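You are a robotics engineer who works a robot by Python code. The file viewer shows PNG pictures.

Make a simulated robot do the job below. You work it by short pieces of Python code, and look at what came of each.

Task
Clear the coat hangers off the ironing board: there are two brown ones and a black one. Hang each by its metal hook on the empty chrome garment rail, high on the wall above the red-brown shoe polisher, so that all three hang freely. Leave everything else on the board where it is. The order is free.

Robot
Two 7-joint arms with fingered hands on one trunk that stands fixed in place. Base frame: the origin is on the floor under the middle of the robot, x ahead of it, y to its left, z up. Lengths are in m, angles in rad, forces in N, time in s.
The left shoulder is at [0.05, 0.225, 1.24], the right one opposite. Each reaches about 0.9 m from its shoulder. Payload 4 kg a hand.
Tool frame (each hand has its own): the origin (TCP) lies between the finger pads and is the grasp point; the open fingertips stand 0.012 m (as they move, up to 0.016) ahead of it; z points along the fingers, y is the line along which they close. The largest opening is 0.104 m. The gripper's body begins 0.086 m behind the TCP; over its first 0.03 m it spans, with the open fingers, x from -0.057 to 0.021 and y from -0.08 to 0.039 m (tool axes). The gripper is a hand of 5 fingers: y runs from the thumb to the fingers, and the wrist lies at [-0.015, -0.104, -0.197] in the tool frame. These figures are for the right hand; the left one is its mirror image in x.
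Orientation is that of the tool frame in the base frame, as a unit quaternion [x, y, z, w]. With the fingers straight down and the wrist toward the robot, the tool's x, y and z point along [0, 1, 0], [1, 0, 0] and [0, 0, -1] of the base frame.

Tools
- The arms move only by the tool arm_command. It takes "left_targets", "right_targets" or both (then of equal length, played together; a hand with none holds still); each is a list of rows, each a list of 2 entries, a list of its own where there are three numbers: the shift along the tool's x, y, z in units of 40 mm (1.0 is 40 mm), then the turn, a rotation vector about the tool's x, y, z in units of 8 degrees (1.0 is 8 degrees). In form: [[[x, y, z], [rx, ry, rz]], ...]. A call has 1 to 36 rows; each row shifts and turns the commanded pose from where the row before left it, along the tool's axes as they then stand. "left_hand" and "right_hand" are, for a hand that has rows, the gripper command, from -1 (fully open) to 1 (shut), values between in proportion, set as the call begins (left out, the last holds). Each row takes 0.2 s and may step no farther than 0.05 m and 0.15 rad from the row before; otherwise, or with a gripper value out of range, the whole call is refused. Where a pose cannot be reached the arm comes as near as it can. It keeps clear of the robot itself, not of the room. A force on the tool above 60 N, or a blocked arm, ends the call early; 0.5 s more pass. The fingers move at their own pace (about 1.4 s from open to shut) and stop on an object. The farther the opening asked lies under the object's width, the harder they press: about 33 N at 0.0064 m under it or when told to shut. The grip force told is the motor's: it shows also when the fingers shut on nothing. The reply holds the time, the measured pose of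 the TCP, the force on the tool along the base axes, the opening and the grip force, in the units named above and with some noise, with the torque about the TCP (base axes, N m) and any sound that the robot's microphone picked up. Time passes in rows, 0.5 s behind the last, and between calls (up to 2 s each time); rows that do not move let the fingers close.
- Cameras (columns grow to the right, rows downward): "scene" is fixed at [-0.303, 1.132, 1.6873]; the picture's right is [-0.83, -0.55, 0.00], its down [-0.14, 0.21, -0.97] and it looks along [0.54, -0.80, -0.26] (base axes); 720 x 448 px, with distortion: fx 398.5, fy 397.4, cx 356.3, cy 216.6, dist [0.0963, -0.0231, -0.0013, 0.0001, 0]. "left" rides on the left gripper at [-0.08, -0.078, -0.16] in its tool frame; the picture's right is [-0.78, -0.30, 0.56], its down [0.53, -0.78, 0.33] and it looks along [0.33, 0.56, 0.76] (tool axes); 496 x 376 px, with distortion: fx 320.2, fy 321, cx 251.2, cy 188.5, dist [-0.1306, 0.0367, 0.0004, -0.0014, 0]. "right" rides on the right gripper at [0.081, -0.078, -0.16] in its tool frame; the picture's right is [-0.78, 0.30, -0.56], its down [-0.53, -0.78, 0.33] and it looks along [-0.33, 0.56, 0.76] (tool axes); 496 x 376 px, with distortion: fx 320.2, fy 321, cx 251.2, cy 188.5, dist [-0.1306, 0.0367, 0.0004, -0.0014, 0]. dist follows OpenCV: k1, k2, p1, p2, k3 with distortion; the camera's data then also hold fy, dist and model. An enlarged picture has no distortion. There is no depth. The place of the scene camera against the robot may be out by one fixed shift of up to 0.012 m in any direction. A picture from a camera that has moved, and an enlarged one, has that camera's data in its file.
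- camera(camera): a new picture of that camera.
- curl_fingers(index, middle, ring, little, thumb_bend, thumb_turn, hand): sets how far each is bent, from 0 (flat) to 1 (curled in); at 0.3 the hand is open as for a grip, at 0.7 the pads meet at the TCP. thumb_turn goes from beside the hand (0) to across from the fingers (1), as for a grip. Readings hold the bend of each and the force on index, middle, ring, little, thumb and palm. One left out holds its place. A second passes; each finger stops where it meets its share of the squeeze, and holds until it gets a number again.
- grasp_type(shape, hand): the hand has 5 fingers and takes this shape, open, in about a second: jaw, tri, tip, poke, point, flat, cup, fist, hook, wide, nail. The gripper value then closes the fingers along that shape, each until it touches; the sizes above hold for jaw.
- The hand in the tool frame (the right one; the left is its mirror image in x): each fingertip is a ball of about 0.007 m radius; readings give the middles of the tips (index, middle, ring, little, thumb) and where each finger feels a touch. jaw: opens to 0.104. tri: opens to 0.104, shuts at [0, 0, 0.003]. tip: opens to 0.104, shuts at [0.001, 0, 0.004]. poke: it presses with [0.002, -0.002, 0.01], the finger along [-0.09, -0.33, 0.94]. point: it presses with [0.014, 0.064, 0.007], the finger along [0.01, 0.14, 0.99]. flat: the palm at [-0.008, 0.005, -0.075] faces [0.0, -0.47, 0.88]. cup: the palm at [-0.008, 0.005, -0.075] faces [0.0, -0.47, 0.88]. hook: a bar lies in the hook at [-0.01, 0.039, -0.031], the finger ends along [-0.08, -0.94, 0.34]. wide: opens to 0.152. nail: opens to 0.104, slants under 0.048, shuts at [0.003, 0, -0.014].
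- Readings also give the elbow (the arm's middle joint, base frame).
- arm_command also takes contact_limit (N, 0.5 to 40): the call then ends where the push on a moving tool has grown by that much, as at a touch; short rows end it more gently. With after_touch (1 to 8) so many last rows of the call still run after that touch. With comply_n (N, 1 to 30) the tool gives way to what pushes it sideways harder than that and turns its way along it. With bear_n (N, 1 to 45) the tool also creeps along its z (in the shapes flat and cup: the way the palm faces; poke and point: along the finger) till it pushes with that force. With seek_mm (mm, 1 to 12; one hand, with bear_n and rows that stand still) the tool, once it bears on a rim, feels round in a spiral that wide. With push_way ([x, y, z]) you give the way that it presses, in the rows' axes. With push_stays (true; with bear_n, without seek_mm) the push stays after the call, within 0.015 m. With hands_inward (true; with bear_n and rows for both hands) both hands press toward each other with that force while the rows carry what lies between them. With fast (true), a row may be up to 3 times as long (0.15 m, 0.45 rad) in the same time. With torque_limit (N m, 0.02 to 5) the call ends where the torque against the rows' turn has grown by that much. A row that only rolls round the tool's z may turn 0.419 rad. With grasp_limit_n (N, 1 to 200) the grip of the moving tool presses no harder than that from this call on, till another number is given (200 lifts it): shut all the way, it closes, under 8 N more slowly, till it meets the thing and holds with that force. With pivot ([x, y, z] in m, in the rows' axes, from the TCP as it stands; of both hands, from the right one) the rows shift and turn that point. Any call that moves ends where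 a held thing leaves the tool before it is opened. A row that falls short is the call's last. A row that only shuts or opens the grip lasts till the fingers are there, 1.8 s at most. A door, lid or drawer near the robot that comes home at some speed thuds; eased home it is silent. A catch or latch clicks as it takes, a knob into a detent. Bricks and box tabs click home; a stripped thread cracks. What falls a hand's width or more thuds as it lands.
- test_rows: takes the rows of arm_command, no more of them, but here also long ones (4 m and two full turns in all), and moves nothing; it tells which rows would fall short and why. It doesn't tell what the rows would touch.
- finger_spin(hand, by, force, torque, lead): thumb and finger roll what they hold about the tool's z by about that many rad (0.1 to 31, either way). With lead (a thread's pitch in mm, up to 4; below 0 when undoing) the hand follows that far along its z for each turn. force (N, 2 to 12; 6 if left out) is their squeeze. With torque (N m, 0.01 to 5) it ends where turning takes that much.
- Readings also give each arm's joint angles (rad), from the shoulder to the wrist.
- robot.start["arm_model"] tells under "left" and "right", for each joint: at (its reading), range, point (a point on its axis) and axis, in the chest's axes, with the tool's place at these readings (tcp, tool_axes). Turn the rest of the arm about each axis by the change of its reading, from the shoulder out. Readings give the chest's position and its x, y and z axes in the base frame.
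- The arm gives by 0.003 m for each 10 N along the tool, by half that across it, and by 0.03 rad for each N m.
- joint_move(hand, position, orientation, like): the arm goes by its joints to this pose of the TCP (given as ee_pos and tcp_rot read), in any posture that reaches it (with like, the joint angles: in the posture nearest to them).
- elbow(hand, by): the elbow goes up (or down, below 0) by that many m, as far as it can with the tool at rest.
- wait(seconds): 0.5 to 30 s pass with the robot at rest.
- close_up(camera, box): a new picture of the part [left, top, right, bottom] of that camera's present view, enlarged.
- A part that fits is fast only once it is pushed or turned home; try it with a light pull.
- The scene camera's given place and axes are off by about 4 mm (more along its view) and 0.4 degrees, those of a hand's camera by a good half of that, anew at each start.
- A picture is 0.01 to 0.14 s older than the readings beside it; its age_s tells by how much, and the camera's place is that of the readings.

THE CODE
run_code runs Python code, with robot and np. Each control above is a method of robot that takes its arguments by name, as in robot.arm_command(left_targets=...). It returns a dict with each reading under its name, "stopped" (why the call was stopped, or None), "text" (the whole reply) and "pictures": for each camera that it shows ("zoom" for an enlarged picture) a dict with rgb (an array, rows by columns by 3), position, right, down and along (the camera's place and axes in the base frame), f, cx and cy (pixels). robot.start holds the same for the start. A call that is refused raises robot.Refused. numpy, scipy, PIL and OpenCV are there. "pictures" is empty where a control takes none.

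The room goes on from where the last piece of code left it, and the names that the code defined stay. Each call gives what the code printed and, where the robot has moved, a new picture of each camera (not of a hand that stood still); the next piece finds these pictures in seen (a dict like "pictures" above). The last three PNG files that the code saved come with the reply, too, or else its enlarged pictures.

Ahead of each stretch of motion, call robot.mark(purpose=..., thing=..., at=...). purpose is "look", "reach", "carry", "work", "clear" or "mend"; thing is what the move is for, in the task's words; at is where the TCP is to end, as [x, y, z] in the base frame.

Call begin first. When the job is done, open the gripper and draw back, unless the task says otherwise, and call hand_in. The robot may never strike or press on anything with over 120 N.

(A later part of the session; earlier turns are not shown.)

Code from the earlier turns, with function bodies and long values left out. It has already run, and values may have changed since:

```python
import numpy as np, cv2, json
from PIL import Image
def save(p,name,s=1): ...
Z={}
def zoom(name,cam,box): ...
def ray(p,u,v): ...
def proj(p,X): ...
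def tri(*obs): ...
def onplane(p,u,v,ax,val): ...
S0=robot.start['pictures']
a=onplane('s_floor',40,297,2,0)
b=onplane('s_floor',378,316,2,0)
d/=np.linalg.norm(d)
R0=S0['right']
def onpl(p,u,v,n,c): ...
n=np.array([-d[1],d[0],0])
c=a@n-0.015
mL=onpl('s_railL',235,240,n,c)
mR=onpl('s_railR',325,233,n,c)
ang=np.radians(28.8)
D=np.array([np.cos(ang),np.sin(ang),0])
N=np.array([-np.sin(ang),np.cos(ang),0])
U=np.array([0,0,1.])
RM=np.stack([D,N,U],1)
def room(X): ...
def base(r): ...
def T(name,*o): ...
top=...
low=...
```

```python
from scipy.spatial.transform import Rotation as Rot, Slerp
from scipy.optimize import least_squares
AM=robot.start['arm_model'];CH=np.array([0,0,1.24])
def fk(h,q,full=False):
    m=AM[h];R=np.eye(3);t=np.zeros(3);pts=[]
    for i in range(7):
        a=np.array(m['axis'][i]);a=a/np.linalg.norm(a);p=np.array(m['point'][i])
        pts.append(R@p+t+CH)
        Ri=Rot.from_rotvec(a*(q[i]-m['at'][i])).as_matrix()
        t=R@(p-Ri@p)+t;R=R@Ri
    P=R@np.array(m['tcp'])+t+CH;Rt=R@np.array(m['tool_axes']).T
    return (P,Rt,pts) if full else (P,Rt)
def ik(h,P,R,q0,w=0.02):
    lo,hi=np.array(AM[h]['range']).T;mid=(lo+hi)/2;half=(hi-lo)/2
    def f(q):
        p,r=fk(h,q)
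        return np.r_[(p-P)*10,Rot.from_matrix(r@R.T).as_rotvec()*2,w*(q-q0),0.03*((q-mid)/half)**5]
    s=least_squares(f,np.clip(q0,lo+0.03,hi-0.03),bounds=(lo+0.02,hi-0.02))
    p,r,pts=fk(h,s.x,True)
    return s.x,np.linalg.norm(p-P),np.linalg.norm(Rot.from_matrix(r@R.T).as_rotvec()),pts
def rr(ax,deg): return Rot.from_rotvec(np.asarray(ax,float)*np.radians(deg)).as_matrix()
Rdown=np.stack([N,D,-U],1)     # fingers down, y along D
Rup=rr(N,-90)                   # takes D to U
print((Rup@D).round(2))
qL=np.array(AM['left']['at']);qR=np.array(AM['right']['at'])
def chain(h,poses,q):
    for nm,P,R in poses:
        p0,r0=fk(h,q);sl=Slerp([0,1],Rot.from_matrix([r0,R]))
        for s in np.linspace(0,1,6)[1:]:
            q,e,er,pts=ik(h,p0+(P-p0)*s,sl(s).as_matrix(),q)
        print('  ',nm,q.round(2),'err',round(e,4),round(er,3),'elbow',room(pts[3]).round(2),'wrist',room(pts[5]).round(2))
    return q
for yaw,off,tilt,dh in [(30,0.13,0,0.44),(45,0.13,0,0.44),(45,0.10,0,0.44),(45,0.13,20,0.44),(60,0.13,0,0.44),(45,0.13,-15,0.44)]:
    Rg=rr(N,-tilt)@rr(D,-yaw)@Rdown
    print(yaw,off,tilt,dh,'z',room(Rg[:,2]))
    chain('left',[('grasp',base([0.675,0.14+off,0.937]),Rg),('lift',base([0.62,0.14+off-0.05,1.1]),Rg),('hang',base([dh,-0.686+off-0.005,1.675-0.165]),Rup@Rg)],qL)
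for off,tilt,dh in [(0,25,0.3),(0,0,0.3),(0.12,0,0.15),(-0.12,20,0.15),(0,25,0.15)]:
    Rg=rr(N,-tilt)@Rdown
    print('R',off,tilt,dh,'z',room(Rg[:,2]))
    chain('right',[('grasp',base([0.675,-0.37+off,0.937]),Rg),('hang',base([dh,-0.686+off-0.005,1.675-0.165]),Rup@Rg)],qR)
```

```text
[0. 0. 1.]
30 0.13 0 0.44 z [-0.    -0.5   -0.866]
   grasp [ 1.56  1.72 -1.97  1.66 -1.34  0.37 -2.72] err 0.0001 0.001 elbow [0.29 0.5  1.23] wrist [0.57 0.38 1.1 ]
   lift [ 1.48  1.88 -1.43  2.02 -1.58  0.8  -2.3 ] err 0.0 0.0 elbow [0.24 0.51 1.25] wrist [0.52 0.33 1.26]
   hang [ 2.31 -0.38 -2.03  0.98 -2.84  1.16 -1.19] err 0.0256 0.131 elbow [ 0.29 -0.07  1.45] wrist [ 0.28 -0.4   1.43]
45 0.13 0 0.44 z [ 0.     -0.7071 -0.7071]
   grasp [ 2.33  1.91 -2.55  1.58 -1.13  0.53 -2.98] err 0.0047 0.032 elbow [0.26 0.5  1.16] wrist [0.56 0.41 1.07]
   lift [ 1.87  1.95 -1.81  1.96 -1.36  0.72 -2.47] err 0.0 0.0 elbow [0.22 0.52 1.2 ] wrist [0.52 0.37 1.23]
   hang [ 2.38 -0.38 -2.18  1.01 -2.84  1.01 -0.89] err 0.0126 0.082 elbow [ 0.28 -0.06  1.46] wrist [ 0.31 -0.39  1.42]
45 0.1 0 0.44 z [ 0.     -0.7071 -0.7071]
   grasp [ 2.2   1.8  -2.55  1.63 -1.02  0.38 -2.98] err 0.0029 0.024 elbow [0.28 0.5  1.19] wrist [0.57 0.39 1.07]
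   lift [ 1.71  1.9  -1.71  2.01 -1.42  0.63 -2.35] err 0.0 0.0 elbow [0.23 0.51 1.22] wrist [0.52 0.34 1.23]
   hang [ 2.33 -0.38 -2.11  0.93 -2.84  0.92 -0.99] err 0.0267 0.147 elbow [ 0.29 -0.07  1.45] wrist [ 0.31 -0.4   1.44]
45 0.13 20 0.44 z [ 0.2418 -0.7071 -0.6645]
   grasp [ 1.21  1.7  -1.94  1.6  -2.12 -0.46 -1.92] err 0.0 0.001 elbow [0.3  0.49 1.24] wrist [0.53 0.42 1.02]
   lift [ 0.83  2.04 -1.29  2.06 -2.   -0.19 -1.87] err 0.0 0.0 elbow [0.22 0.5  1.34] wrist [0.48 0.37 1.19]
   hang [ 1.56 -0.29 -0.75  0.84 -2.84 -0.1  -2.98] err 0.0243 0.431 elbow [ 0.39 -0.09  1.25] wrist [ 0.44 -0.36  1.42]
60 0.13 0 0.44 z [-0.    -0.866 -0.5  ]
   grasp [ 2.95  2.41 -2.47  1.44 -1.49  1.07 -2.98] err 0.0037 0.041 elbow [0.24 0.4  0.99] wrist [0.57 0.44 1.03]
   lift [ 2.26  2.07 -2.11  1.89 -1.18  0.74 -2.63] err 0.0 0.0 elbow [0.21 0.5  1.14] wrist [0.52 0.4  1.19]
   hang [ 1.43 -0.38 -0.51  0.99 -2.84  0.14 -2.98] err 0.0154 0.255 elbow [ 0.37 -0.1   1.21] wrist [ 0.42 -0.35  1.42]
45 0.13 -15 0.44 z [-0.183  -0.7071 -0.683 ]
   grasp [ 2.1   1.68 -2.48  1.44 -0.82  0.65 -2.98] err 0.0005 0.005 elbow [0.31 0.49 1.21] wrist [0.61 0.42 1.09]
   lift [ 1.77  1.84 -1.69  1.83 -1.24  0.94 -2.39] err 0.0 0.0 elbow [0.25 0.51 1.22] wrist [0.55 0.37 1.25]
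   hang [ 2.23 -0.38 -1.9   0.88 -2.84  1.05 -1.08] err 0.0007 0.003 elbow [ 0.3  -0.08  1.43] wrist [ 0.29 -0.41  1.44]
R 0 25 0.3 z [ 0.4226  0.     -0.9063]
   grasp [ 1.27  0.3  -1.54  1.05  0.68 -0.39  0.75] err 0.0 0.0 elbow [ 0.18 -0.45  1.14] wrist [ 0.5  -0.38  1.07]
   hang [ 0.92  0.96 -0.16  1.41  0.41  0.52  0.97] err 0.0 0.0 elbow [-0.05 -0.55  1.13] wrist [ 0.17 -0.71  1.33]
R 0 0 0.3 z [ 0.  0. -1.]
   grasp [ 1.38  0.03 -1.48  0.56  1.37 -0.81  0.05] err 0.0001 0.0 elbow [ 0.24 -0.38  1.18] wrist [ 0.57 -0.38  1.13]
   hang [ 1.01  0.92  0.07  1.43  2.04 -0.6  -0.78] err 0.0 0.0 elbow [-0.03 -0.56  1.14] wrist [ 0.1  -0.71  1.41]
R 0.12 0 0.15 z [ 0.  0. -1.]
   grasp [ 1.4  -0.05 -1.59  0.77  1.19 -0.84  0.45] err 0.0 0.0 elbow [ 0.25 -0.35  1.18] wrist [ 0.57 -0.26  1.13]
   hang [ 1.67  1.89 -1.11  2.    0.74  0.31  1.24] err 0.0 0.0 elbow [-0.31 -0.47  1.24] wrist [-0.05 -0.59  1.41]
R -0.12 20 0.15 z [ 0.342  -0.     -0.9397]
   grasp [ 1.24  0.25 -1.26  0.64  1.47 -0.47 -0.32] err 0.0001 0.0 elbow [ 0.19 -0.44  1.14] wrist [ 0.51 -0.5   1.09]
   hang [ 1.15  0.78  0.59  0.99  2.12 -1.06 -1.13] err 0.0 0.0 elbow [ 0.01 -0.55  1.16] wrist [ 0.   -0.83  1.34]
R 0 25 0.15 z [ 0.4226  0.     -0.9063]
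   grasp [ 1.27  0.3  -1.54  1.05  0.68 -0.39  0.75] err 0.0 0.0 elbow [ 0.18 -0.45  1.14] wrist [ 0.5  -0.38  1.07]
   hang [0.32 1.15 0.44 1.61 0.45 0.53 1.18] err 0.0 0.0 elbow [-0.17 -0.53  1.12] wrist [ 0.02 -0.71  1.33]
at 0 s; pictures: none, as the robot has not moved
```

```python
from scipy.interpolate import CubicSpline, PchipInterpolator
from scipy.spatial.transform import RotationSpline
def quatR(q): return Rot.from_quat(q).as_matrix()
CMD={'right':(np.array(robot.start['right_ee_pos']),quatR(robot.start['right_tcp_rot']))}
def torows(P0,R0,poses):
    rows=[]
    for P,R in poses:
        rows.append([(R0.T@(P-P0)/0.04).tolist(),(Rot.from_matrix(R0.T@R).as_rotvec()/np.radians(8)).tolist()]);P0,R0=P,R
    return rows
def smooth(P0,R0,wps,v=0.04,w=0.12,ramp=3,rampout=None):
    """poses along a smooth curve through the way points, eased at both ends"""
    Ps=np.array([P0]+[a for a,b in wps]);Rs=[R0]+[b for a,b in wps]
    rv=np.array([Rot.from_matrix(r@R0.T).as_rotvec() for r in Rs])
    seg=[max(np.linalg.norm(Ps[i+1]-Ps[i])/v,np.linalg.norm(Rot.from_matrix(Rs[i+1]@Rs[i].T).as_rotvec())/w,1e-3) for i in range(len(Ps)-1)]
    t=np.r_[0,np.cumsum(seg)]
    fp=PchipInterpolator(t,Ps@RM);fr=PchipInterpolator(t,rv@RM)
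    tt=np.linspace(0,t[-1],600);pp=fp(tt);RRs=Rot.from_rotvec(fr(tt)@RM.T)
    ds=np.maximum(np.linalg.norm(np.diff(pp,axis=0),axis=1)/v,(RRs[1:]*RRs[:-1].inv()).magnitude()/w)+1e-9
    s=np.r_[0,np.cumsum(ds)];L=s[-1]
    ro=ramp if rampout is None else rampout
    n=1
    while True:
        k=np.arange(n);prof=np.minimum(1,np.minimum((k+1)/(ramp+1),(n-k)/(ro+1)))
        if prof.sum()>=L:break
        n+=1
    ss=np.cumsum(prof)/prof.sum()*L;ti=np.interp(ss,s,tt)
    return [(RM@fp(x),Rot.from_rotvec(RM@fr(x)).as_matrix()@R0) for x in ti]
def Rgrip(tilt,yaw=0): return rr(N,-tilt)@rr(D,-yaw)@Rdown
def test(poses,start=None):
    P0,R0=CMD['right'] if start is None else start
    r=robot.test_rows(right_targets=torows(P0,R0,poses));print(r['text'])
RN=-0.686;RZ=1.675
for nm,g,off,dh in [('top',[0.665,-0.475,0.944],-0.12,0.30),('low',[0.685,-0.475,0.932],-0.08,0.18),('black',[0.677,0.0,0.937],-0.14,0.04)]:
  for tilt in [30,40]:
    Rg=Rgrip(tilt);G=base(g)
    poses=[('pre',G-0.08*Rg[:,2],Rg),('grasp',G,Rg),('lift',G+0.12*U-0.05*D,Rg),('prehang',base([dh,RN+off+0.07,RZ-0.155]),Rup@Rg),('hang',base([dh,RN+off,RZ-0.195]),Rup@Rg)]
    print(nm,tilt);chain('right',poses,qR)
    test([(p,r) for _,p,r in poses])
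```

```text
top 30
   pre [ 1.34  0.59 -1.5   1.23  0.97 -0.32  0.48] err 0.0 0.0 elbow [ 0.11 -0.52  1.17] wrist [ 0.44 -0.49  1.13]
   grasp [ 1.28  0.4  -1.57  0.9   1.3  -0.15  0.14] err 0.0 0.0 elbow [ 0.16 -0.48  1.15] wrist [ 0.48 -0.49  1.06]
   lift [ 1.34  0.62 -1.35  1.32  1.02 -0.46  0.38] err 0.0 0.0 elbow [ 0.1  -0.53  1.18] wrist [ 0.43 -0.49  1.18]
   prehang [ 1.3   1.11 -0.83  1.16  0.95  0.85  0.72] err 0.0 0.0 elbow [-0.07 -0.57  1.21] wrist [ 0.18 -0.75  1.33]
   hang [ 1.41  0.98 -0.93  0.72  0.78  1.07  0.97] err 0.0 0.0 elbow [-0.02 -0.57  1.22] wrist [ 0.18 -0.82  1.29]
every row is in reach
right fingertips at the last pose, as now bent (base frame): [[0.625, -0.569, 1.532], [0.634, -0.584, 1.533], [0.639, -0.6, 1.531], [0.633, -0.621, 1.52], [0.679, -0.547, 1.43]]
top 40
   pre [ 1.13  0.63 -1.29  1.31  0.49 -0.21  0.76] err 0.0 0.0 elbow [ 0.08 -0.52  1.12] wrist [ 0.41 -0.49  1.09]
   grasp [ 1.13  0.42 -1.36  0.94  0.5  -0.01  0.74] err 0.0 0.0 elbow [ 0.14 -0.47  1.11] wrist [ 0.46 -0.49  1.03]
   lift [ 1.28  0.67 -1.37  1.37  0.62 -0.27  0.75] err 0.0 0.0 elbow [ 0.08 -0.53  1.16] wrist [ 0.41 -0.49  1.15]
   prehang [ 1.12  0.86 -0.34  1.08  0.6   0.86  0.81] err 0.0 0.0 elbow [ 0.   -0.55  1.15] wrist [ 0.22 -0.75  1.31]
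   hang [ 1.32  0.78 -0.47  0.58  0.47  1.16  1.02] err 0.0 0.0 elbow [ 0.04 -0.55  1.19] wrist [ 0.22 -0.82  1.27]
every row is in reach
right fingertips at the last pose, as now bent (base frame): [[0.618, -0.573, 1.527], [0.626, -0.588, 1.528], [0.632, -0.604, 1.526], [0.627, -0.624, 1.512], [0.686, -0.543, 1.436]]
low 30
   pre [ 1.35  0.51 -1.53  1.12  1.06 -0.27  0.4 ] err 0.0 0.0 elbow [ 0.13 -0.5   1.17] wrist [ 0.46 -0.49  1.12]
   grasp [ 1.2   0.29 -1.36  0.73  1.58 -0.22 -0.34] err 0.0 0.0 elbow [ 0.18 -0.45  1.12] wrist [ 0.5  -0.49  1.05]
   lift [ 1.28  0.55 -1.25  1.22  1.04 -0.48  0.26] err 0.0 0.0 elbow [ 0.12 -0.51  1.16] wrist [ 0.45 -0.49  1.17]
   prehang [ 0.82  1.53 -0.53  1.55  1.3   0.93  0.61] err 0.0 0.0 elbow [-0.21 -0.54  1.24] wrist [ 0.06 -0.71  1.33]
   hang [ 0.91  1.37 -0.58  1.24  1.02  1.    0.86] err 0.0 0.0 elbow [-0.16 -0.56  1.2 ] wrist [ 0.06 -0.78  1.29]
every row is in reach
right fingertips at the last pose, as now bent (base frame): [[0.501, -0.592, 1.532], [0.509, -0.606, 1.533], [0.515, -0.623, 1.532], [0.508, -0.644, 1.52], [0.554, -0.569, 1.43]]
low 40
   pre [ 1.15  0.56 -1.31  1.2   0.52 -0.16  0.73] err 0.0 0.0 elbow [ 0.1  -0.51  1.12] wrist [ 0.43 -0.49  1.08]
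   grasp [ 1.18  0.33 -1.46  0.77  0.55  0.07  0.76] err 0.0 0.0 elbow [ 0.16 -0.45  1.11] wrist [ 0.48 -0.49  1.02]
   lift [ 1.29  0.61 -1.41  1.27  0.62 -0.22  0.76] err 0.0 0.0 elbow [ 0.1  -0.52  1.16] wrist [ 0.43 -0.49  1.14]
   prehang [0.64 1.   0.14 1.52 0.68 0.67 0.82] err 0.0 0.0 elbow [-0.1  -0.54  1.1 ] wrist [ 0.1  -0.71  1.31]
   hang [ 0.76  1.02 -0.01  1.2   0.59  0.91  0.98] err 0.0 0.0 elbow [-0.09 -0.55  1.12] wrist [ 0.1  -0.78  1.27]
every row is in reach
right fingertips at the last pose, as now bent (base frame): [[0.493, -0.596, 1.527], [0.502, -0.611, 1.528], [0.507, -0.627, 1.526], [0.503, -0.647, 1.512], [0.561, -0.565, 1.436]]
black 30
   pre [ 1.38 -0.24 -1.71  1.31  0.23 -1.05  1.5 ] err 0.0 0.0 elbow [ 0.27 -0.29  1.17] wrist [ 0.45 -0.02  1.12]
   grasp [ 1.12 -0.33 -1.57  0.99  0.   -0.86  1.35] err 0.0001 0.0 elbow [ 0.26 -0.25  1.1 ] wrist [ 0.49 -0.02  1.06]
   lift [ 1.33 -0.21 -1.52  1.4   0.22 -1.16  1.31] err 0.0 0.0 elbow [ 0.27 -0.3   1.16] wrist [ 0.44 -0.02  1.18]
   prehang [0.34 1.14 0.65 1.34 0.15 0.74 1.56] err 0.0 0.0 elbow [-0.17 -0.53  1.12] wrist [-0.08 -0.77  1.33]
   hang [0.62 1.18 0.34 0.96 0.17 1.02 1.54] err 0.0 0.0 elbow [-0.14 -0.55  1.15] wrist [-0.08 -0.84  1.29]
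right hand would fall short: row 4 (row 4: joint 4 at its end (1 is at the shoulder); short by 0.617 m and 0.908 rad; another posture of the arm reaches the last pose)
right fingertips at the last pose, as now bent (base frame): [[0.407, -0.712, 1.532], [0.415, -0.726, 1.534], [0.42, -0.743, 1.532], [0.414, -0.764, 1.521], [0.46, -0.689, 1.431]]
black 40
   pre [ 1.28 -0.2  -1.75  1.39 -0.08 -1.11  1.64] err 0.0 0.0 elbow [ 0.26 -0.3   1.14] wrist [ 0.42 -0.02  1.08]
   grasp [ 1.03 -0.3  -1.56  1.02 -0.33 -0.84  1.53] err 0.0001 0.0 elbow [ 0.24 -0.25  1.07] wrist [ 0.47 -0.02  1.02]
   lift [ 1.22 -0.19 -1.51  1.45 -0.07 -1.14  1.38] err 0.0 0.0 elbow [ 0.26 -0.3   1.12] wrist [ 0.42 -0.02  1.14]
   prehang [ 2.95  1.99 -2.18  1.87 -1.22 -0.39  2.98] err 0.0328 0.454 elbow [-0.23 -0.5   1.11] wrist [-0.05 -0.64  1.35]
   hang [ 2.95  1.98 -2.25  1.76 -1.23 -0.41  2.98] err 0.0427 0.581 elbow [-0.23 -0.5   1.11] wrist [-0.04 -0.68  1.32]
right hand would fall short: row 4, 5 (row 4: joint 7 at its end (1 is at the shoulder); short by 0.377 m and 0.559 rad; another posture of the arm reaches the last pose)
right fingertips at the last pose, as now bent (base frame): [[0.399, -0.716, 1.527], [0.408, -0.731, 1.528], [0.413, -0.747, 1.526], [0.409, -0.767, 1.512], [0.468, -0.685, 1.437]]
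at 0 s; pictures: scene
```

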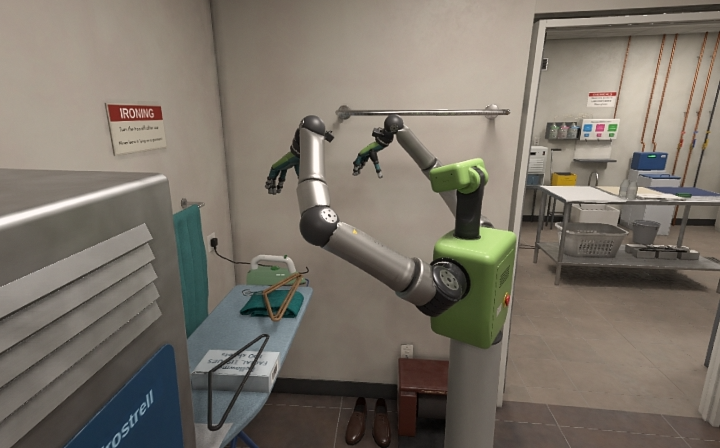

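```python
LAST={}
def show(r):
    print('t',r['time'],'stopped',r['stopped'],'tcp(room)',room(r['right_ee_pos']),'F(room)',room(r['right_force']).round(1),'tq',room(r['right_ft_torque']).round(2),'gap',r['right_finger_gap'],'grip',r['right_grasp_force'])
    P,R=CMD['right'];print('  lag mm',(room(np.array(r['right_ee_pos'])-P)*1000).round(1),'deg',np.degrees(room(Rot.from_matrix(quatR(r['right_tcp_rot'])@R.T).as_rotvec())).round(2),'q',r['right_joint angles'],'elbow',room(r['right_elbow']))
    print('  ff',r['right_finger forces'],'tips',r['right_fingertips'])
    ex=[l for l in r['text'].split('\n') if not l.startswith(('left_','right_','chest','time'))]
    if ex:print('  ',ex)
def go(poses,hand=None,**kw):
    P0,R0=CMD['right'];assert len(poses)<=36,len(poses)
    a=dict(right_targets=torows(P0,R0,poses),**kw)
    if hand is not None:a['right_hand']=hand
    r=robot.arm_command(**a)
    CMD['right']=poses[-1] if not r['stopped'] else (np.array(r['right_ee_pos']),quatR(r['right_tcp_rot']))
    LAST['r']=r;show(r);return r
def gv(g): return 1-2*g/0.104
TILT=33;Rg=Rgrip(TILT)
G=base([0.665,-0.477,0.944])
pre=G-0.07*Rg[:,2]
poses=smooth(*CMD['right'],[(base([0.50,-0.472,1.19]),rr(U,-8)@Rgrip(24)),(pre,Rg)])
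print(len(poses));test(poses)
robot.mark(purpose='reach',thing='top brown coat hanger',at=pre.round(3).tolist())
r=go(poses,hand=gv(0.036))
```

```text
16
every row is in reach
right fingertips at the last pose, as now bent (base frame): [[0.82, -0.087, 1.031], [0.83, -0.101, 1.031], [0.836, -0.117, 1.034], [0.833, -0.136, 1.049], [0.737, -0.14, 0.968]]
t 3.6 stopped None tcp(room) [ 0.6282 -0.4757  1.0008] F(room) [0.  0.9 0.5] tq [ 0.01 -0.   -0.02] gap 0.0356 grip 0.0
  lag mm [ 1.4  1.3 -1.9] deg [-0.15  0.38  0.01] q [1.262, 0.574, -1.417, 1.216, 0.859, -0.283, 0.503] elbow [ 0.1065 -0.513   1.149 ]
  ff [0.1, 0.1, 0.1, 0.1, 0.1, 0.1] tips [[0.0056, 0.0256, 0.0043], [-0.0106, 0.0245, 0.0043], [-0.0271, 0.026, -0.0004], [-0.0416, 0.0276, -0.0121], [-0.0007, -0.0264, 0.0029]]
   ["right joints allow a turn about the tool's z of: [2.443, 0.0]"]
at 4 s; pictures: scene, right
```

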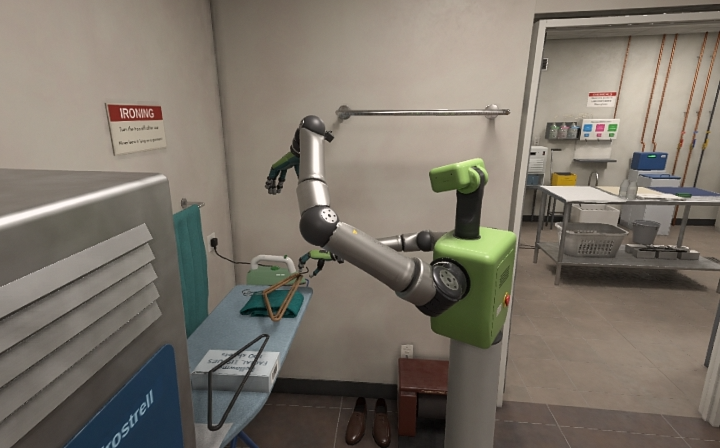

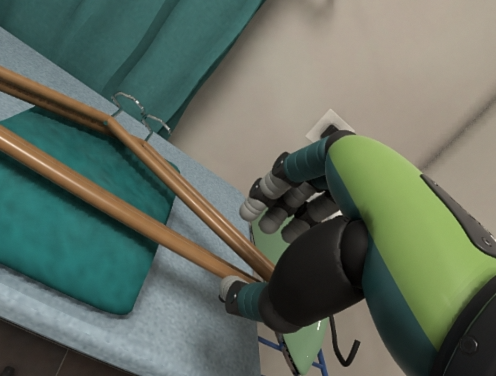

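```python
zoom('r1_bar','right',[0,80,290,320])
zoom('s1_bar','scene',[262,238,342,298])
zoom('l1_bar','left',[416,30,496,110])
r=LAST['r'];P=np.array(r['right_ee_pos']);R=quatR(r['right_tcp_rot'])
tips=np.array(r['right_fingertips'])@R.T+P
for k in ['r1_bar','s1_bar','l1_bar']: print(k,proj(Z[k],tips).round(1).tolist())
```

```text
r1_bar (375, 496, 3) {'position': array([ 0.6091, -0.1147,  1.0936]), 'right': array([ 0.3259, -0.705 ,  0.6299]), 'down': array([-0.1594, -0.6977, -0.6984]), 'along': array([ 0.9319,  0.1272, -0.3398]), 'f': 458.7, 'cx': 400.9, 'cy': 169.3, 'age_s': 0.028}
s1_bar (450, 720, 3) {'position': array([-0.303 ,  1.132 ,  1.6873]), 'right': array([-0.8326, -0.5539,  0.    ]), 'down': array([-0.1424,  0.214 , -0.9664]), 'along': array([ 0.5353, -0.8046, -0.2571]), 'f': 2989.0, 'cx': 765.1, 'cy': -160.5, 'age_s': 0.034}
l1_bar (375, 496, 3) {'position': array([0.4611, 0.1447, 1.6023]), 'right': array([-0.2961, -0.7766, -0.556 ]), 'down': array([-0.7772,  0.5342, -0.3324]), 'along': array([ 0.5552,  0.3337, -0.7618]), 'f': 1284.9, 'cx': -627.5, 'cy': 703.8, 'age_s': 0.047}
r1_bar [[395.4, 204.4], [422.2, 224.3], [456.0, 236.5], [496.5, 243.2], [370.0, 321.4]]
s1_bar [[363.6, 238.0], [371.0, 228.4], [378.6, 210.4], [391.2, 184.8], [441.9, 278.7]]
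l1_bar [[336.0, 254.2], [359.2, 223.5], [384.3, 184.4], [418.1, 140.5], [460.2, 299.8]]
at 4 s; pictures: r1_bar.png, s1_bar.png, l1_bar.png
```

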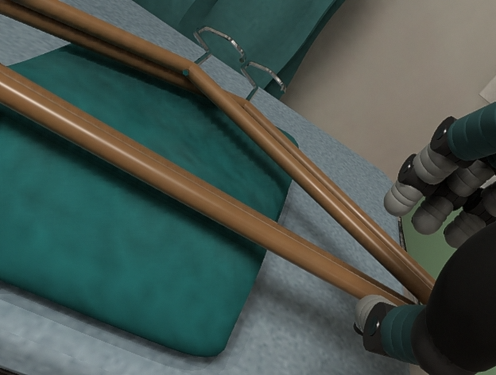

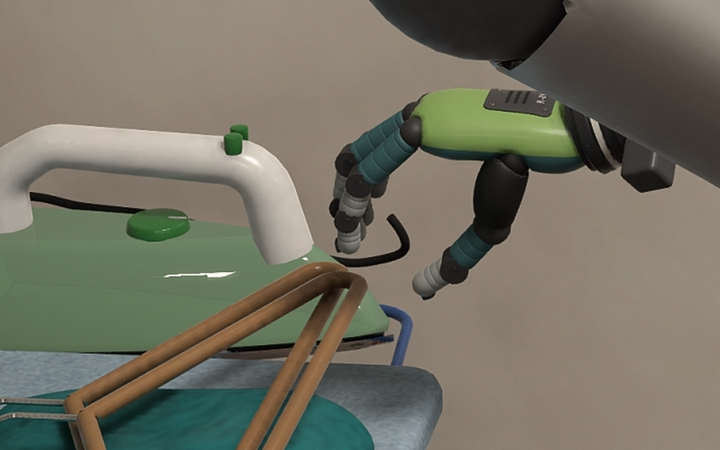

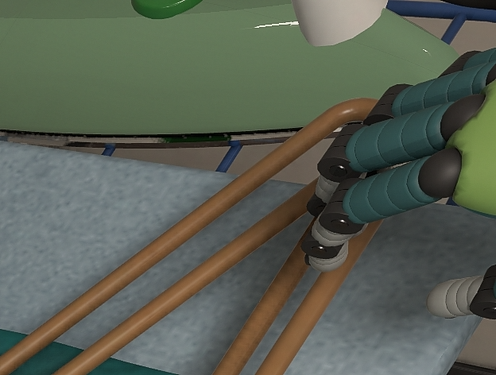

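```python
zoom('r1_hook','right',[95,80,185,150])
zoom('r1_tips','right',[200,180,330,320])
zoom('s1_tips','scene',[290,245,340,285])
for k in ['r1_tips','s1_tips']: print(k,proj(Z[k],tips).round(1).tolist())
tips1=tips.copy()
```

```text
r1_hook (375, 496, 3) {'position': array([ 0.6091, -0.1147,  1.0936]), 'right': array([ 0.3259, -0.705 ,  0.6299]), 'down': array([-0.1594, -0.6977, -0.6984]), 'along': array([ 0.9319,  0.1272, -0.3398]), 'f': 1611.2, 'cx': 826.2, 'cy': 569.7, 'age_s': 0.028}
r1_tips (375, 496, 3) {'position': array([ 0.6091, -0.1147,  1.0936]), 'right': array([ 0.3259, -0.705 ,  0.6299]), 'down': array([-0.1594, -0.6977, -0.6984]), 'along': array([ 0.9319,  0.1272, -0.3398]), 'f': 835.8, 'cx': 210.1, 'cy': 22.2, 'age_s': 0.028}
s1_tips (450, 720, 3) {'position': array([-0.303 ,  1.132 ,  1.6873]), 'right': array([-0.8326, -0.5539,  0.    ]), 'down': array([-0.1424,  0.214 , -0.9664]), 'along': array([ 0.5353, -0.8046, -0.2571]), 'f': 4483.6, 'cx': 823.2, 'cy': -320.2, 'age_s': 0.034}
r1_tips [[200.1, 86.2], [248.9, 122.3], [310.4, 144.7], [384.3, 156.8], [153.8, 299.4]]
s1_tips [[220.9, 277.6], [232.0, 263.1], [243.5, 236.1], [262.4, 197.8], [338.4, 338.7]]
at 4 s; pictures: r1_hook.png, r1_tips.png, s1_tips.png
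```

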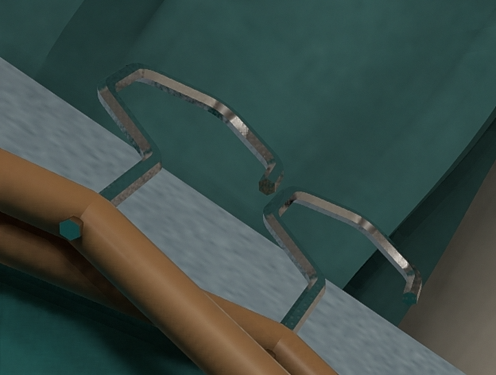

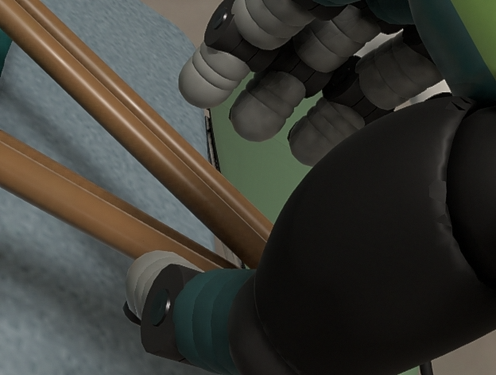

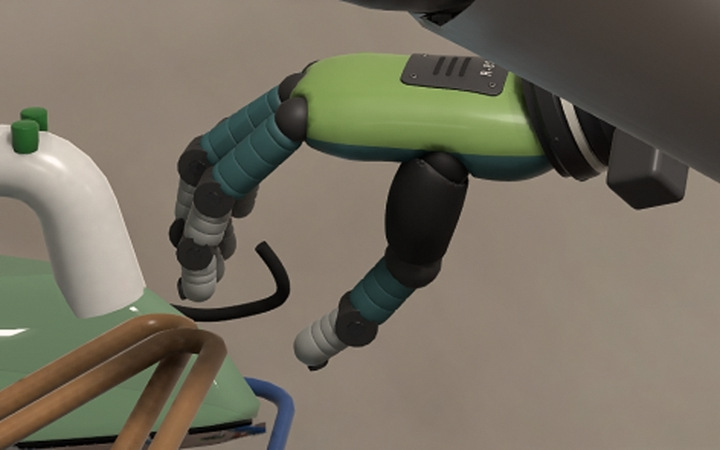

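```python
CAMOF=lambda k:{'s':'scene','r':'right','l':'left'}[k[0]]
COR={c:np.zeros(6) for c in ['scene','right','left']}
def corr(p,c):
    A=np.stack([p['right'],p['down'],p['along']],1)
    u,_,vt=np.linalg.svd(A);A=u@vt
    A2=A@Rot.from_rotvec(c[:3]).as_matrix()
    q=dict(p);q['right'],q['down'],q['along']=A2.T;q['position']=np.array(p['position'])+A@c[3:];return q
def C(k): return corr(Z[k],COR[CAMOF(k)])
OBS=[];KNOWN={}
def ob(name,k,u,v,s=0.0007): OBS.append((name,k,u,v,s))
for nm,r_,l_,s_ in top[:-1]: ob('t'+nm,'r_hook',*r_);ob('t'+nm,'l_hook',*l_);ob('t'+nm,'s_hook',*s_)
for nm,r_,l_,s_ in low[:-1]: ob('l'+nm,'r_hook',*r_);ob('l'+nm,'l_hook',*l_);ob('l'+nm,'s_hook',*s_)
for nm,uv in [('ttip',(267,186)),('tv1',(276,172)),('tv2',(223,109)),('tv3',(133,72)),('tv4',(106,90)),('tv5',(152,160)),('ltip',(411,298)),('lv1',(416,278)),('lv2',(366,225)),('lv3',(295,198)),('lv5',(317,284))]: ob(nm,'r1_hook',*uv)
ob('stub','r1_hook',70,229,0.0004);ob('stub','r_hook',148,321,0.0004);ob('stub','l_hook',372,312,0.0006)
for i,uv in [(0,(206,84)),(1,(257,117)),(2,(315,141))]: KNOWN['f1%d'%i]=tips1[i];ob('f1%d'%i,'r1_tips',*uv,0.001)
KNOWN['f14']=tips1[4];ob('f14','r1_tips',154,288,0.002)
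ob('f10','s1_tips',198,284,0.001);ob('f14','s1_tips',311,349,0.0015)
ob('f10','l1_bar',326,255,0.0015);ob('f14','l1_bar',446,298,0.002)
def BA():
    names=sorted({o[0] for o in OBS if o[0] not in KNOWN})
    X0=np.array([tri(*[(C(o[1]),o[2],o[3]) for o in OBS if o[0]==n])[0] for n in names])
    cams=['scene','right','left']
    pri={'scene':np.r_[[np.radians(0.3)]*3,0.007,0.007,0.009],'right':np.r_[[np.radians(0.2)]*3,0.002,0.002,0.003],'left':np.r_[[np.radians(0.2)]*3,0.002,0.002,0.003]}
    keys=sorted({o[1] for o in OBS})
    def f(x):
        cs={c:x[6*i:6*i+6] for i,c in enumerate(cams)};X=dict(zip(names,x[18:].reshape(-1,3)));X.update(KNOWN)
        ps={k:corr(Z[k],cs[CAMOF(k)]) for k in keys};res=[]
        for n,k,u,v,s in OBS:
            p=ps[k];dist=(X[n]-p['position'])@p['along']
            res.append((proj(p,X[n])[0]-[u,v])*dist/p['f']/s)
        return np.r_[np.concatenate(res),np.concatenate([cs[c]/pri[c] for c in cams])]
    s=least_squares(f,np.r_[np.concatenate([COR[c] for c in cams]),X0.ravel()],x_scale=0.003,loss='soft_l1')
    for i,c in enumerate(cams): COR[c]=s.x[6*i:6*i+6];print(c,np.degrees(COR[c][:3]).round(2),(COR[c][3:]*1000).round(1))
    res=s.fun[:2*len(OBS)].reshape(-1,2);print('rms',res.std().round(2),[(o[0],o[1],r.round(1).tolist()) for o,r in zip(OBS,res) if abs(r).max()>2])
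    return dict(zip(names,s.x[18:].reshape(-1,3)))
PT=BA()
for k,v in PT.items():print(k,room(v))
def fitline(obs,p0,dirn):
    """obs: (picture,u,v) points on the centre line of a rod"""
    rays=[ray(C(k),u,v) for k,u,v in obs]
    e1=np.cross(dirn,U);e1/=np.linalg.norm(e1)
    def f(x):
        p=p0+x[0]*e1+x[1]*U;d=dirn+x[2]*e1+x[3]*U
        out=[]
        for o,r in rays:
            n=np.cross(r,d);n/=np.linalg.norm(n);out.append((p-o)@n)
        return np.r_[out,0.01*x[2],0.01*x[3]]
    s=least_squares(f,np.zeros(4));x=s.x
    return p0+x[0]*e1+x[1]*U,dirn+x[2]*e1+x[3]*U,(s.fun*1000).round(1)
p,dd,e=fitline([('r_brown',0,252),('r_brown',300,299),('l_brown',300,284),('l_brown',420,107),('s_brown',368,342),('s_brown',440,209),('r1_bar',0,85),('r1_bar',280,238),('l1_bar',275,368)],G,N)
print('top bar',room(p),room(dd),e)
p,dd,e=fitline([('r_brown',0,232),('r_brown',300,277),('l_brown',300,266),('l_brown',400,117),('s_brown',355,331),('s_brown',425,205),('l1_bar',233,368)],G,N)
print('low bar',room(p),room(dd),e)
```

```text
scene [ 0.09  0.13 -0.15] [ 4.2 -0.1  3.2]
right [-0.04 -0.14 -0.  ] [-1.1  0.7 -1.1]
left [0.08 0.12 0.12] [ 0.6  0.1 -2.2]
rms 0.53 []
ltip [ 0.8621 -0.4114  0.9396]
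lv1 [ 0.8754 -0.41    0.9396]
lv2 [ 0.887  -0.3929  0.9392]
lv3 [ 0.8772 -0.3754  0.9385]
lv5 [ 0.8376 -0.3918  0.9394]
stub [ 0.7681 -0.3522  0.9508]
ttip [ 0.8417 -0.3713  0.9504]
tv1 [ 0.8553 -0.3701  0.9498]
tv2 [ 0.8663 -0.353   0.9504]
tv3 [ 0.8565 -0.3351  0.9501]
tv4 [ 0.8352 -0.3349  0.9499]
tv5 [ 0.8178 -0.3516  0.9503]
top bar [ 0.6594 -0.477   0.9569] [ 0.0286  1.     -0.0409] [ 2.6  3.1 -2.5 -1.9  0.6 -0.3 -1.2 -0.5 -0.2  0.3 -0.4]
low bar [ 0.672  -0.477   0.9655] [ 0.0323  1.     -0.0746] [ 0.2 -1.3 -0.1  1.1 -0.2  1.3 -1.1  0.3 -0.7]
at 4 s; pictures: none, as the robot has not moved
```

```python
from scipy.ndimage import map_coordinates, gaussian_filter
RR=0.006
def hanger_model(hb=0.104,rc=0.0135,wc=0.190):
    # (u,w): u from the stub end toward the hook, w toward the hook's opening. returns centre lines
    return None
def seg_center(k,A,B,n=8,rad=RR,span=2.0):
    """look across the projected line A-B for the two edges of a brown rod"""
    p=C(k);im=np.asarray(Z[k]['rgb']).astype(float);br=(im[...,0]-im[...,2])/(im.sum(2)+30)
    out=[]
    for s in np.linspace(0,1,n):
        X=A+(B-A)*s;a=proj(p,X)[0];b=proj(p,X+(B-A)*0.01)[0];t=(b-a)/np.linalg.norm(b-a);nn=np.array([-t[1],t[0]])
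        out.append((X,a,nn))
    return out
def draw(k,lines,name,s=2,pts=[]):
    im=np.asarray(Z[k]['rgb']).astype(np.uint8);im=cv2.resize(im,None,fx=s,fy=s,interpolation=cv2.INTER_CUBIC);p=C(k)
    for L,col in lines:
        L=np.asarray(L);LL=np.concatenate([np.linspace(L[i],L[i+1],12) for i in range(len(L)-1)])
        LL=LL[(LL-p['position'])@p['along']>0.03]
        uv=(proj(p,LL)+0.5)*s-0.5
        cv2.polylines(im,[np.round(uv*8).astype(np.int32)],False,col,1,cv2.LINE_AA,3)
    for X in pts:
        uv=(proj(p,X)[0]+0.5)*s-0.5;cv2.circle(im,tuple(np.round(uv).astype(int).tolist()),3,(255,0,0),1)
    if name:Image.fromarray(im).save(name)
    return im
for k,uv in [('r_brown',(0,252)),('r_brown',(300,299)),('l_brown',(300,284)),('l_brown',(420,107)),('s_brown',(368,342)),('s_brown',(440,209)),('r1_bar',(0,85)),('r1_bar',(280,238)),('l1_bar',(275,368))]:
    print(k,room(onplane(C(k),*uv,2,0.950)))
def body(bar_u=0.0):
    c=np.array([0.0135,0.190]);a=np.radians(np.linspace(180,25,9))
    arc=np.stack([c[0]+0.0135*np.cos(a),c[1]+0.0135*np.sin(a)],1)
    half=np.r_[arc,[[0.119,0]]]
    return np.r_[half[::-1]*[1,-1],half]
HOOK=np.array([[0.1115,0],[0.161,0],[0.1785,-0.0175],[0.200,-0.0175],[0.2097,0.0007],[0.1987,0.018],[0.185,0.019]])
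def place(uw,O,Rh): return O+uw[:,:1]*Rh[:,0]+uw[:,1:]*Rh[:,1]
Rflat=np.stack([D,-N,-U],1)
Ot=base([0.6567,-0.3522,0.950]);Ol=base([0.677,-0.3922,0.939])
L=[(place(body(),Ot,Rflat),(0,255,0)),(place(HOOK,Ot,Rflat),(0,255,0)),(place(body(),Ol,Rflat),(0,200,255)),(place(HOOK,Ol,Rflat),(0,200,255))]
draw('r_brown',L,'o1.png');draw('r1_bar',L,'o2.png');draw('s_brown',L,'o3.png')
```

```text
r_brown [ 0.6618 -0.2538  0.95  ]
r_brown [ 0.6594 -0.4616  0.95  ]
l_brown [ 0.6679 -0.2404  0.95  ]
l_brown [ 0.6633 -0.4839  0.95  ]
s_brown [ 0.6643 -0.1986  0.95  ]
s_brown [ 0.6637 -0.4348  0.95  ]
r1_bar [ 0.6663 -0.3108  0.95  ]
r1_bar [ 0.6685 -0.4425  0.95  ]
l1_bar [ 0.6622 -0.448   0.95  ]
at 4 s; pictures: o1.png, o2.png, o3.png
```

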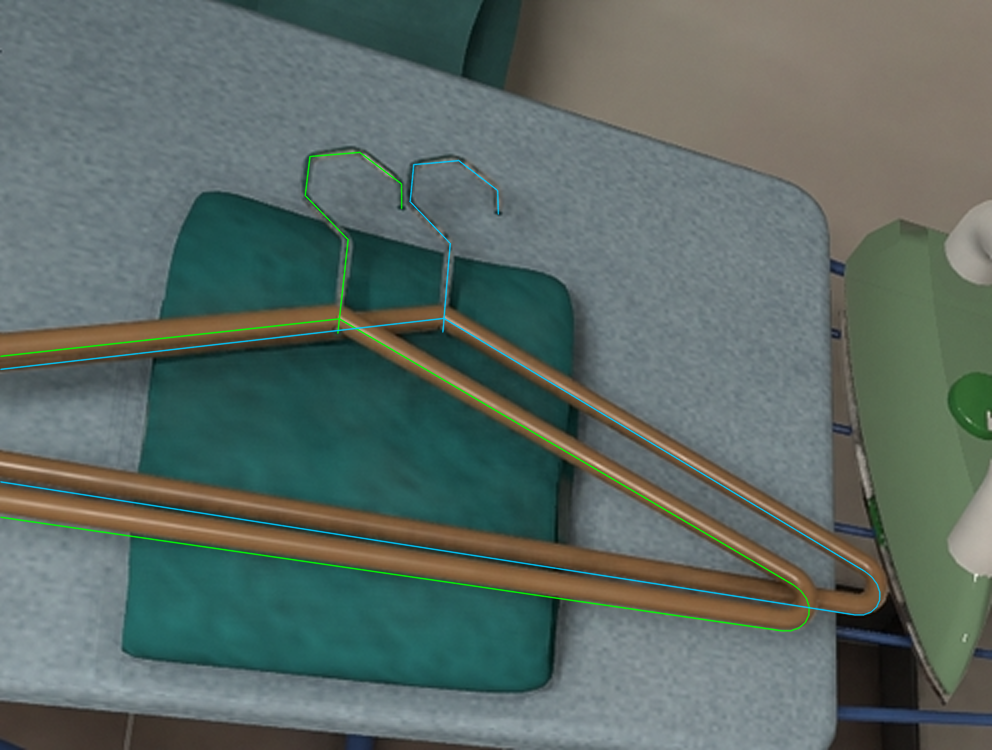

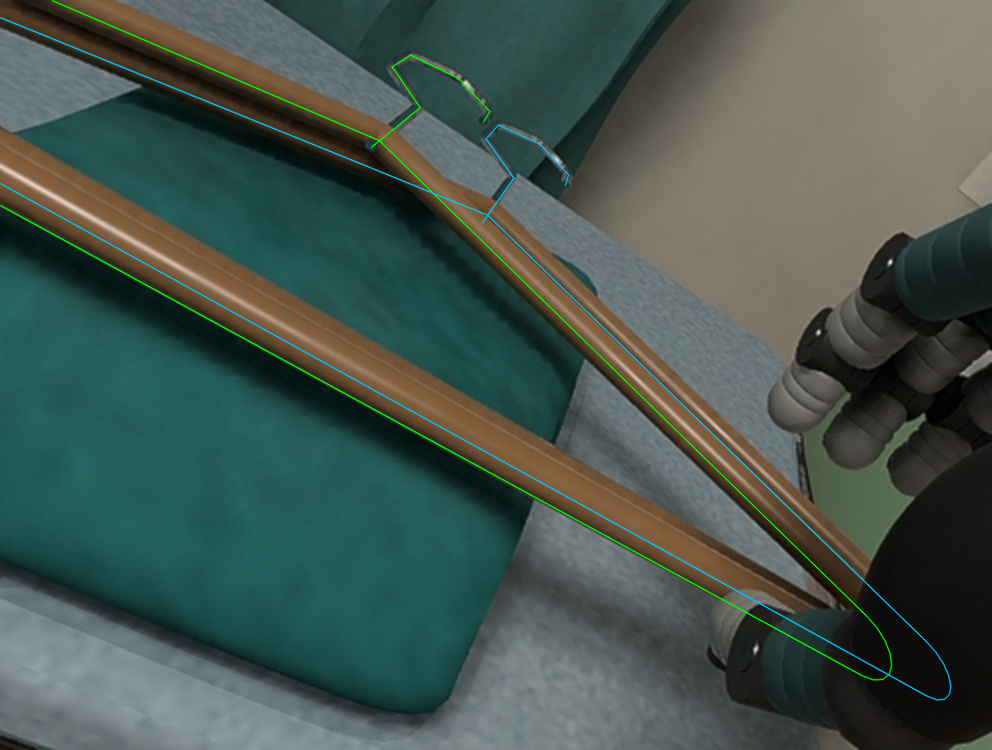

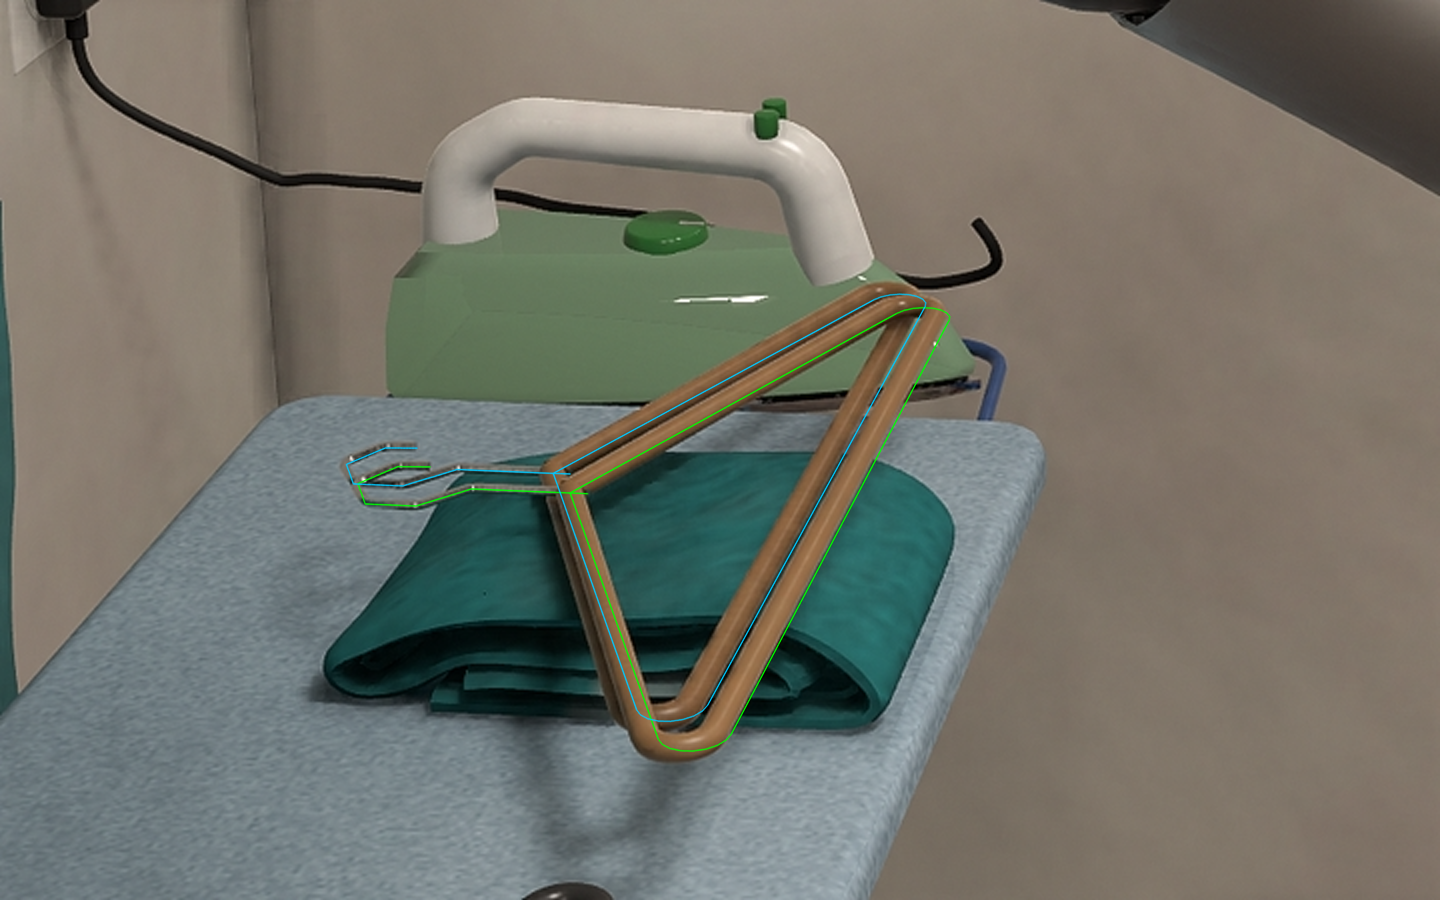

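```python
from skimage import measure
```

```text
Traceback (most recent call last):
  File "code15", line 2, in <module>
    from skimage import measure
ModuleNotFoundError: No module named 'skimage'
at 4 s; pictures: none, as the robot has not moved
```

```python
def rays(p,uv):
    uv=np.asarray(uv,float);d=p['along']+((uv[:,:1]-p['cx'])/p['f'])*p['right']+((uv[:,1:]-p['cy'])/p['f'])*p['down']
    return d/np.linalg.norm(d,axis=1,keepdims=True)
def raydist(o,d,L):
    A=L[:-1]-o;B=L[1:]-L[:-1]
    Ap=A[None]-(d@A.T)[...,None]*d[:,None];Bp=B[None]-(d@B.T)[...,None]*d[:,None]
    t=np.clip(-(Ap*Bp).sum(2)/((Bp*Bp).sum(2)+1e-14),0,1)
    return np.linalg.norm(Ap+t[...,None]*Bp,axis=2).min(1)
def brown_edges(k,step=6):
    im=gaussian_filter(np.asarray(Z[k]['rgb']).astype(float),(0.6,0.6,0))
    b=(im[...,0]-im[...,2])-0.28*im[...,0]
    b=cv2.resize(b,None,fx=3,fy=3,interpolation=cv2.INTER_LINEAR)
    m=(b>4).astype(np.uint8)
    cs,_=cv2.findContours(m,cv2.RETR_LIST,cv2.CHAIN_APPROX_NONE)
    pts=np.concatenate([c[::step*3,0] for c in cs if len(c)>150]).astype(float);pts=(pts+0.5)/3-0.5
    H,W=im.shape[:2];return pts[(pts[:,0]>2)&(pts[:,1]>2)&(pts[:,0]<W-3)&(pts[:,1]<H-3)]
def body(sh):
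    ua,wc,rc=sh[:3]
    c=np.array([rc,wc]);v=np.array([ua,0])-c;th=np.arctan2(v[1],v[0])+np.arccos(rc/np.linalg.norm(v))
    a=np.linspace(np.pi,th,8);arc=np.stack([c[0]+rc*np.cos(a),c[1]+rc*np.sin(a)],1)
    half=np.r_[arc,[[ua,0]]];return np.r_[half[::-1]*[1,-1],half]
def pose6(x,O,Rh): return O+x[:3],Rot.from_rotvec(x[3:6]).as_matrix()@Rh
sh0=np.array([0.114,0.193,0.0135,0.006])
Ot=base([0.6625,-0.3522,0.951]);Ol=base([0.683,-0.3922,0.939])
views=['r_brown','l_brown','s_brown','r1_bar','l1_bar','s1_bar','r_hook','l_hook']
ED={}
for k in views:
    e=brown_edges(k);p=C(k);d=rays(p,e)
    dist=np.minimum(raydist(p['position'],d,place(body(sh0),Ot,Rflat)),raydist(p['position'],d,place(body(sh0),Ol,Rflat)))
    ED[k]=(p['position'],d[dist<0.011],e[dist<0.011]);print(k,len(ED[k][1]))
hn=['stub','v5','v4','v3','v2','v1','tip']
H0=HOOK-[0.0058,0]
def f(x):
    sh=x[:4];pt=pose6(x[4:10],Ot,Rflat);pl=pose6(x[10:16],Ol,Rflat);hk=x[16:].reshape(-1,2)
    Lt=place(body(sh),*pt);Ll=place(body(sh),*pl);res=[]
    for k,(o,d,_) in ED.items(): res.append((np.minimum(raydist(o,d,Lt),raydist(o,d,Ll))-sh[3])/0.001)
    for i,nm in enumerate(hn):
        for pre_,ps in [('t',pt),('l',pl)]:
            key=nm if (nm=='stub' and pre_=='t') else pre_+nm
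            if key in PT: res.append((place(hk[i:i+1],*ps)[0]-PT[key])/0.0004)
    res.append(hk[:2,1]/0.0002)
    return np.concatenate(res)
s=least_squares(f,np.r_[sh0,np.zeros(12),H0.ravel()],loss='cauchy',x_scale=0.002)
SH=s.x[:4];PTOP=pose6(s.x[4:10],Ot,Rflat);PLOW=pose6(s.x[10:16],Ol,Rflat);HOOK2=s.x[16:].reshape(-1,2)
print(SH.round(4),HOOK2.round(4).tolist(),np.median(abs(s.fun)))
for nm,(O,Rh) in [('top',PTOP),('low',PLOW)]: print(nm,room(O),'u',room(Rh[:,0]),'w',room(Rh[:,1]),'bar at n=-.477',room(O+Rh[:,1]*(room(O)[1]+0.477)))
def lines(ps,col=(0,255,0)): return [(place(body(SH),*ps),col),(place(HOOK2,*ps),col)]
L=lines(PTOP)+lines(PLOW,(0,200,255))
draw('r_brown',L,'o1.png');draw('r1_bar',L,'o2.png');draw('l_brown',L,'o3.png')
```

```text
r_brown 504
l_brown 373
s_brown 238
r1_bar 370
l1_bar 321
s1_bar 215
r_hook 225
l_hook 137
[0.113  0.1914 0.0126 0.0047] [[0.1051, 0.0], [0.1547, -0.0001], [0.1722, -0.0171], [0.1939, -0.0168], [0.2036, 0.0009], [0.1923, 0.018], [0.1788, 0.0193]] 0.27779064332098324
top [ 0.663  -0.3523  0.9515] u [ 1.      0.0013 -0.0067] w [ 0.0013 -1.     -0.0045] bar at n=-.477 [ 0.6632 -0.477   0.9509]
low [ 0.683  -0.3922  0.941 ] u [ 1.      0.001  -0.0064] w [ 9.0e-04 -1.0e+00 -6.5e-03] bar at n=-.477 [ 0.6831 -0.477   0.9405]
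at 4 s; pictures: o1.png, o2.png, o3.png
```

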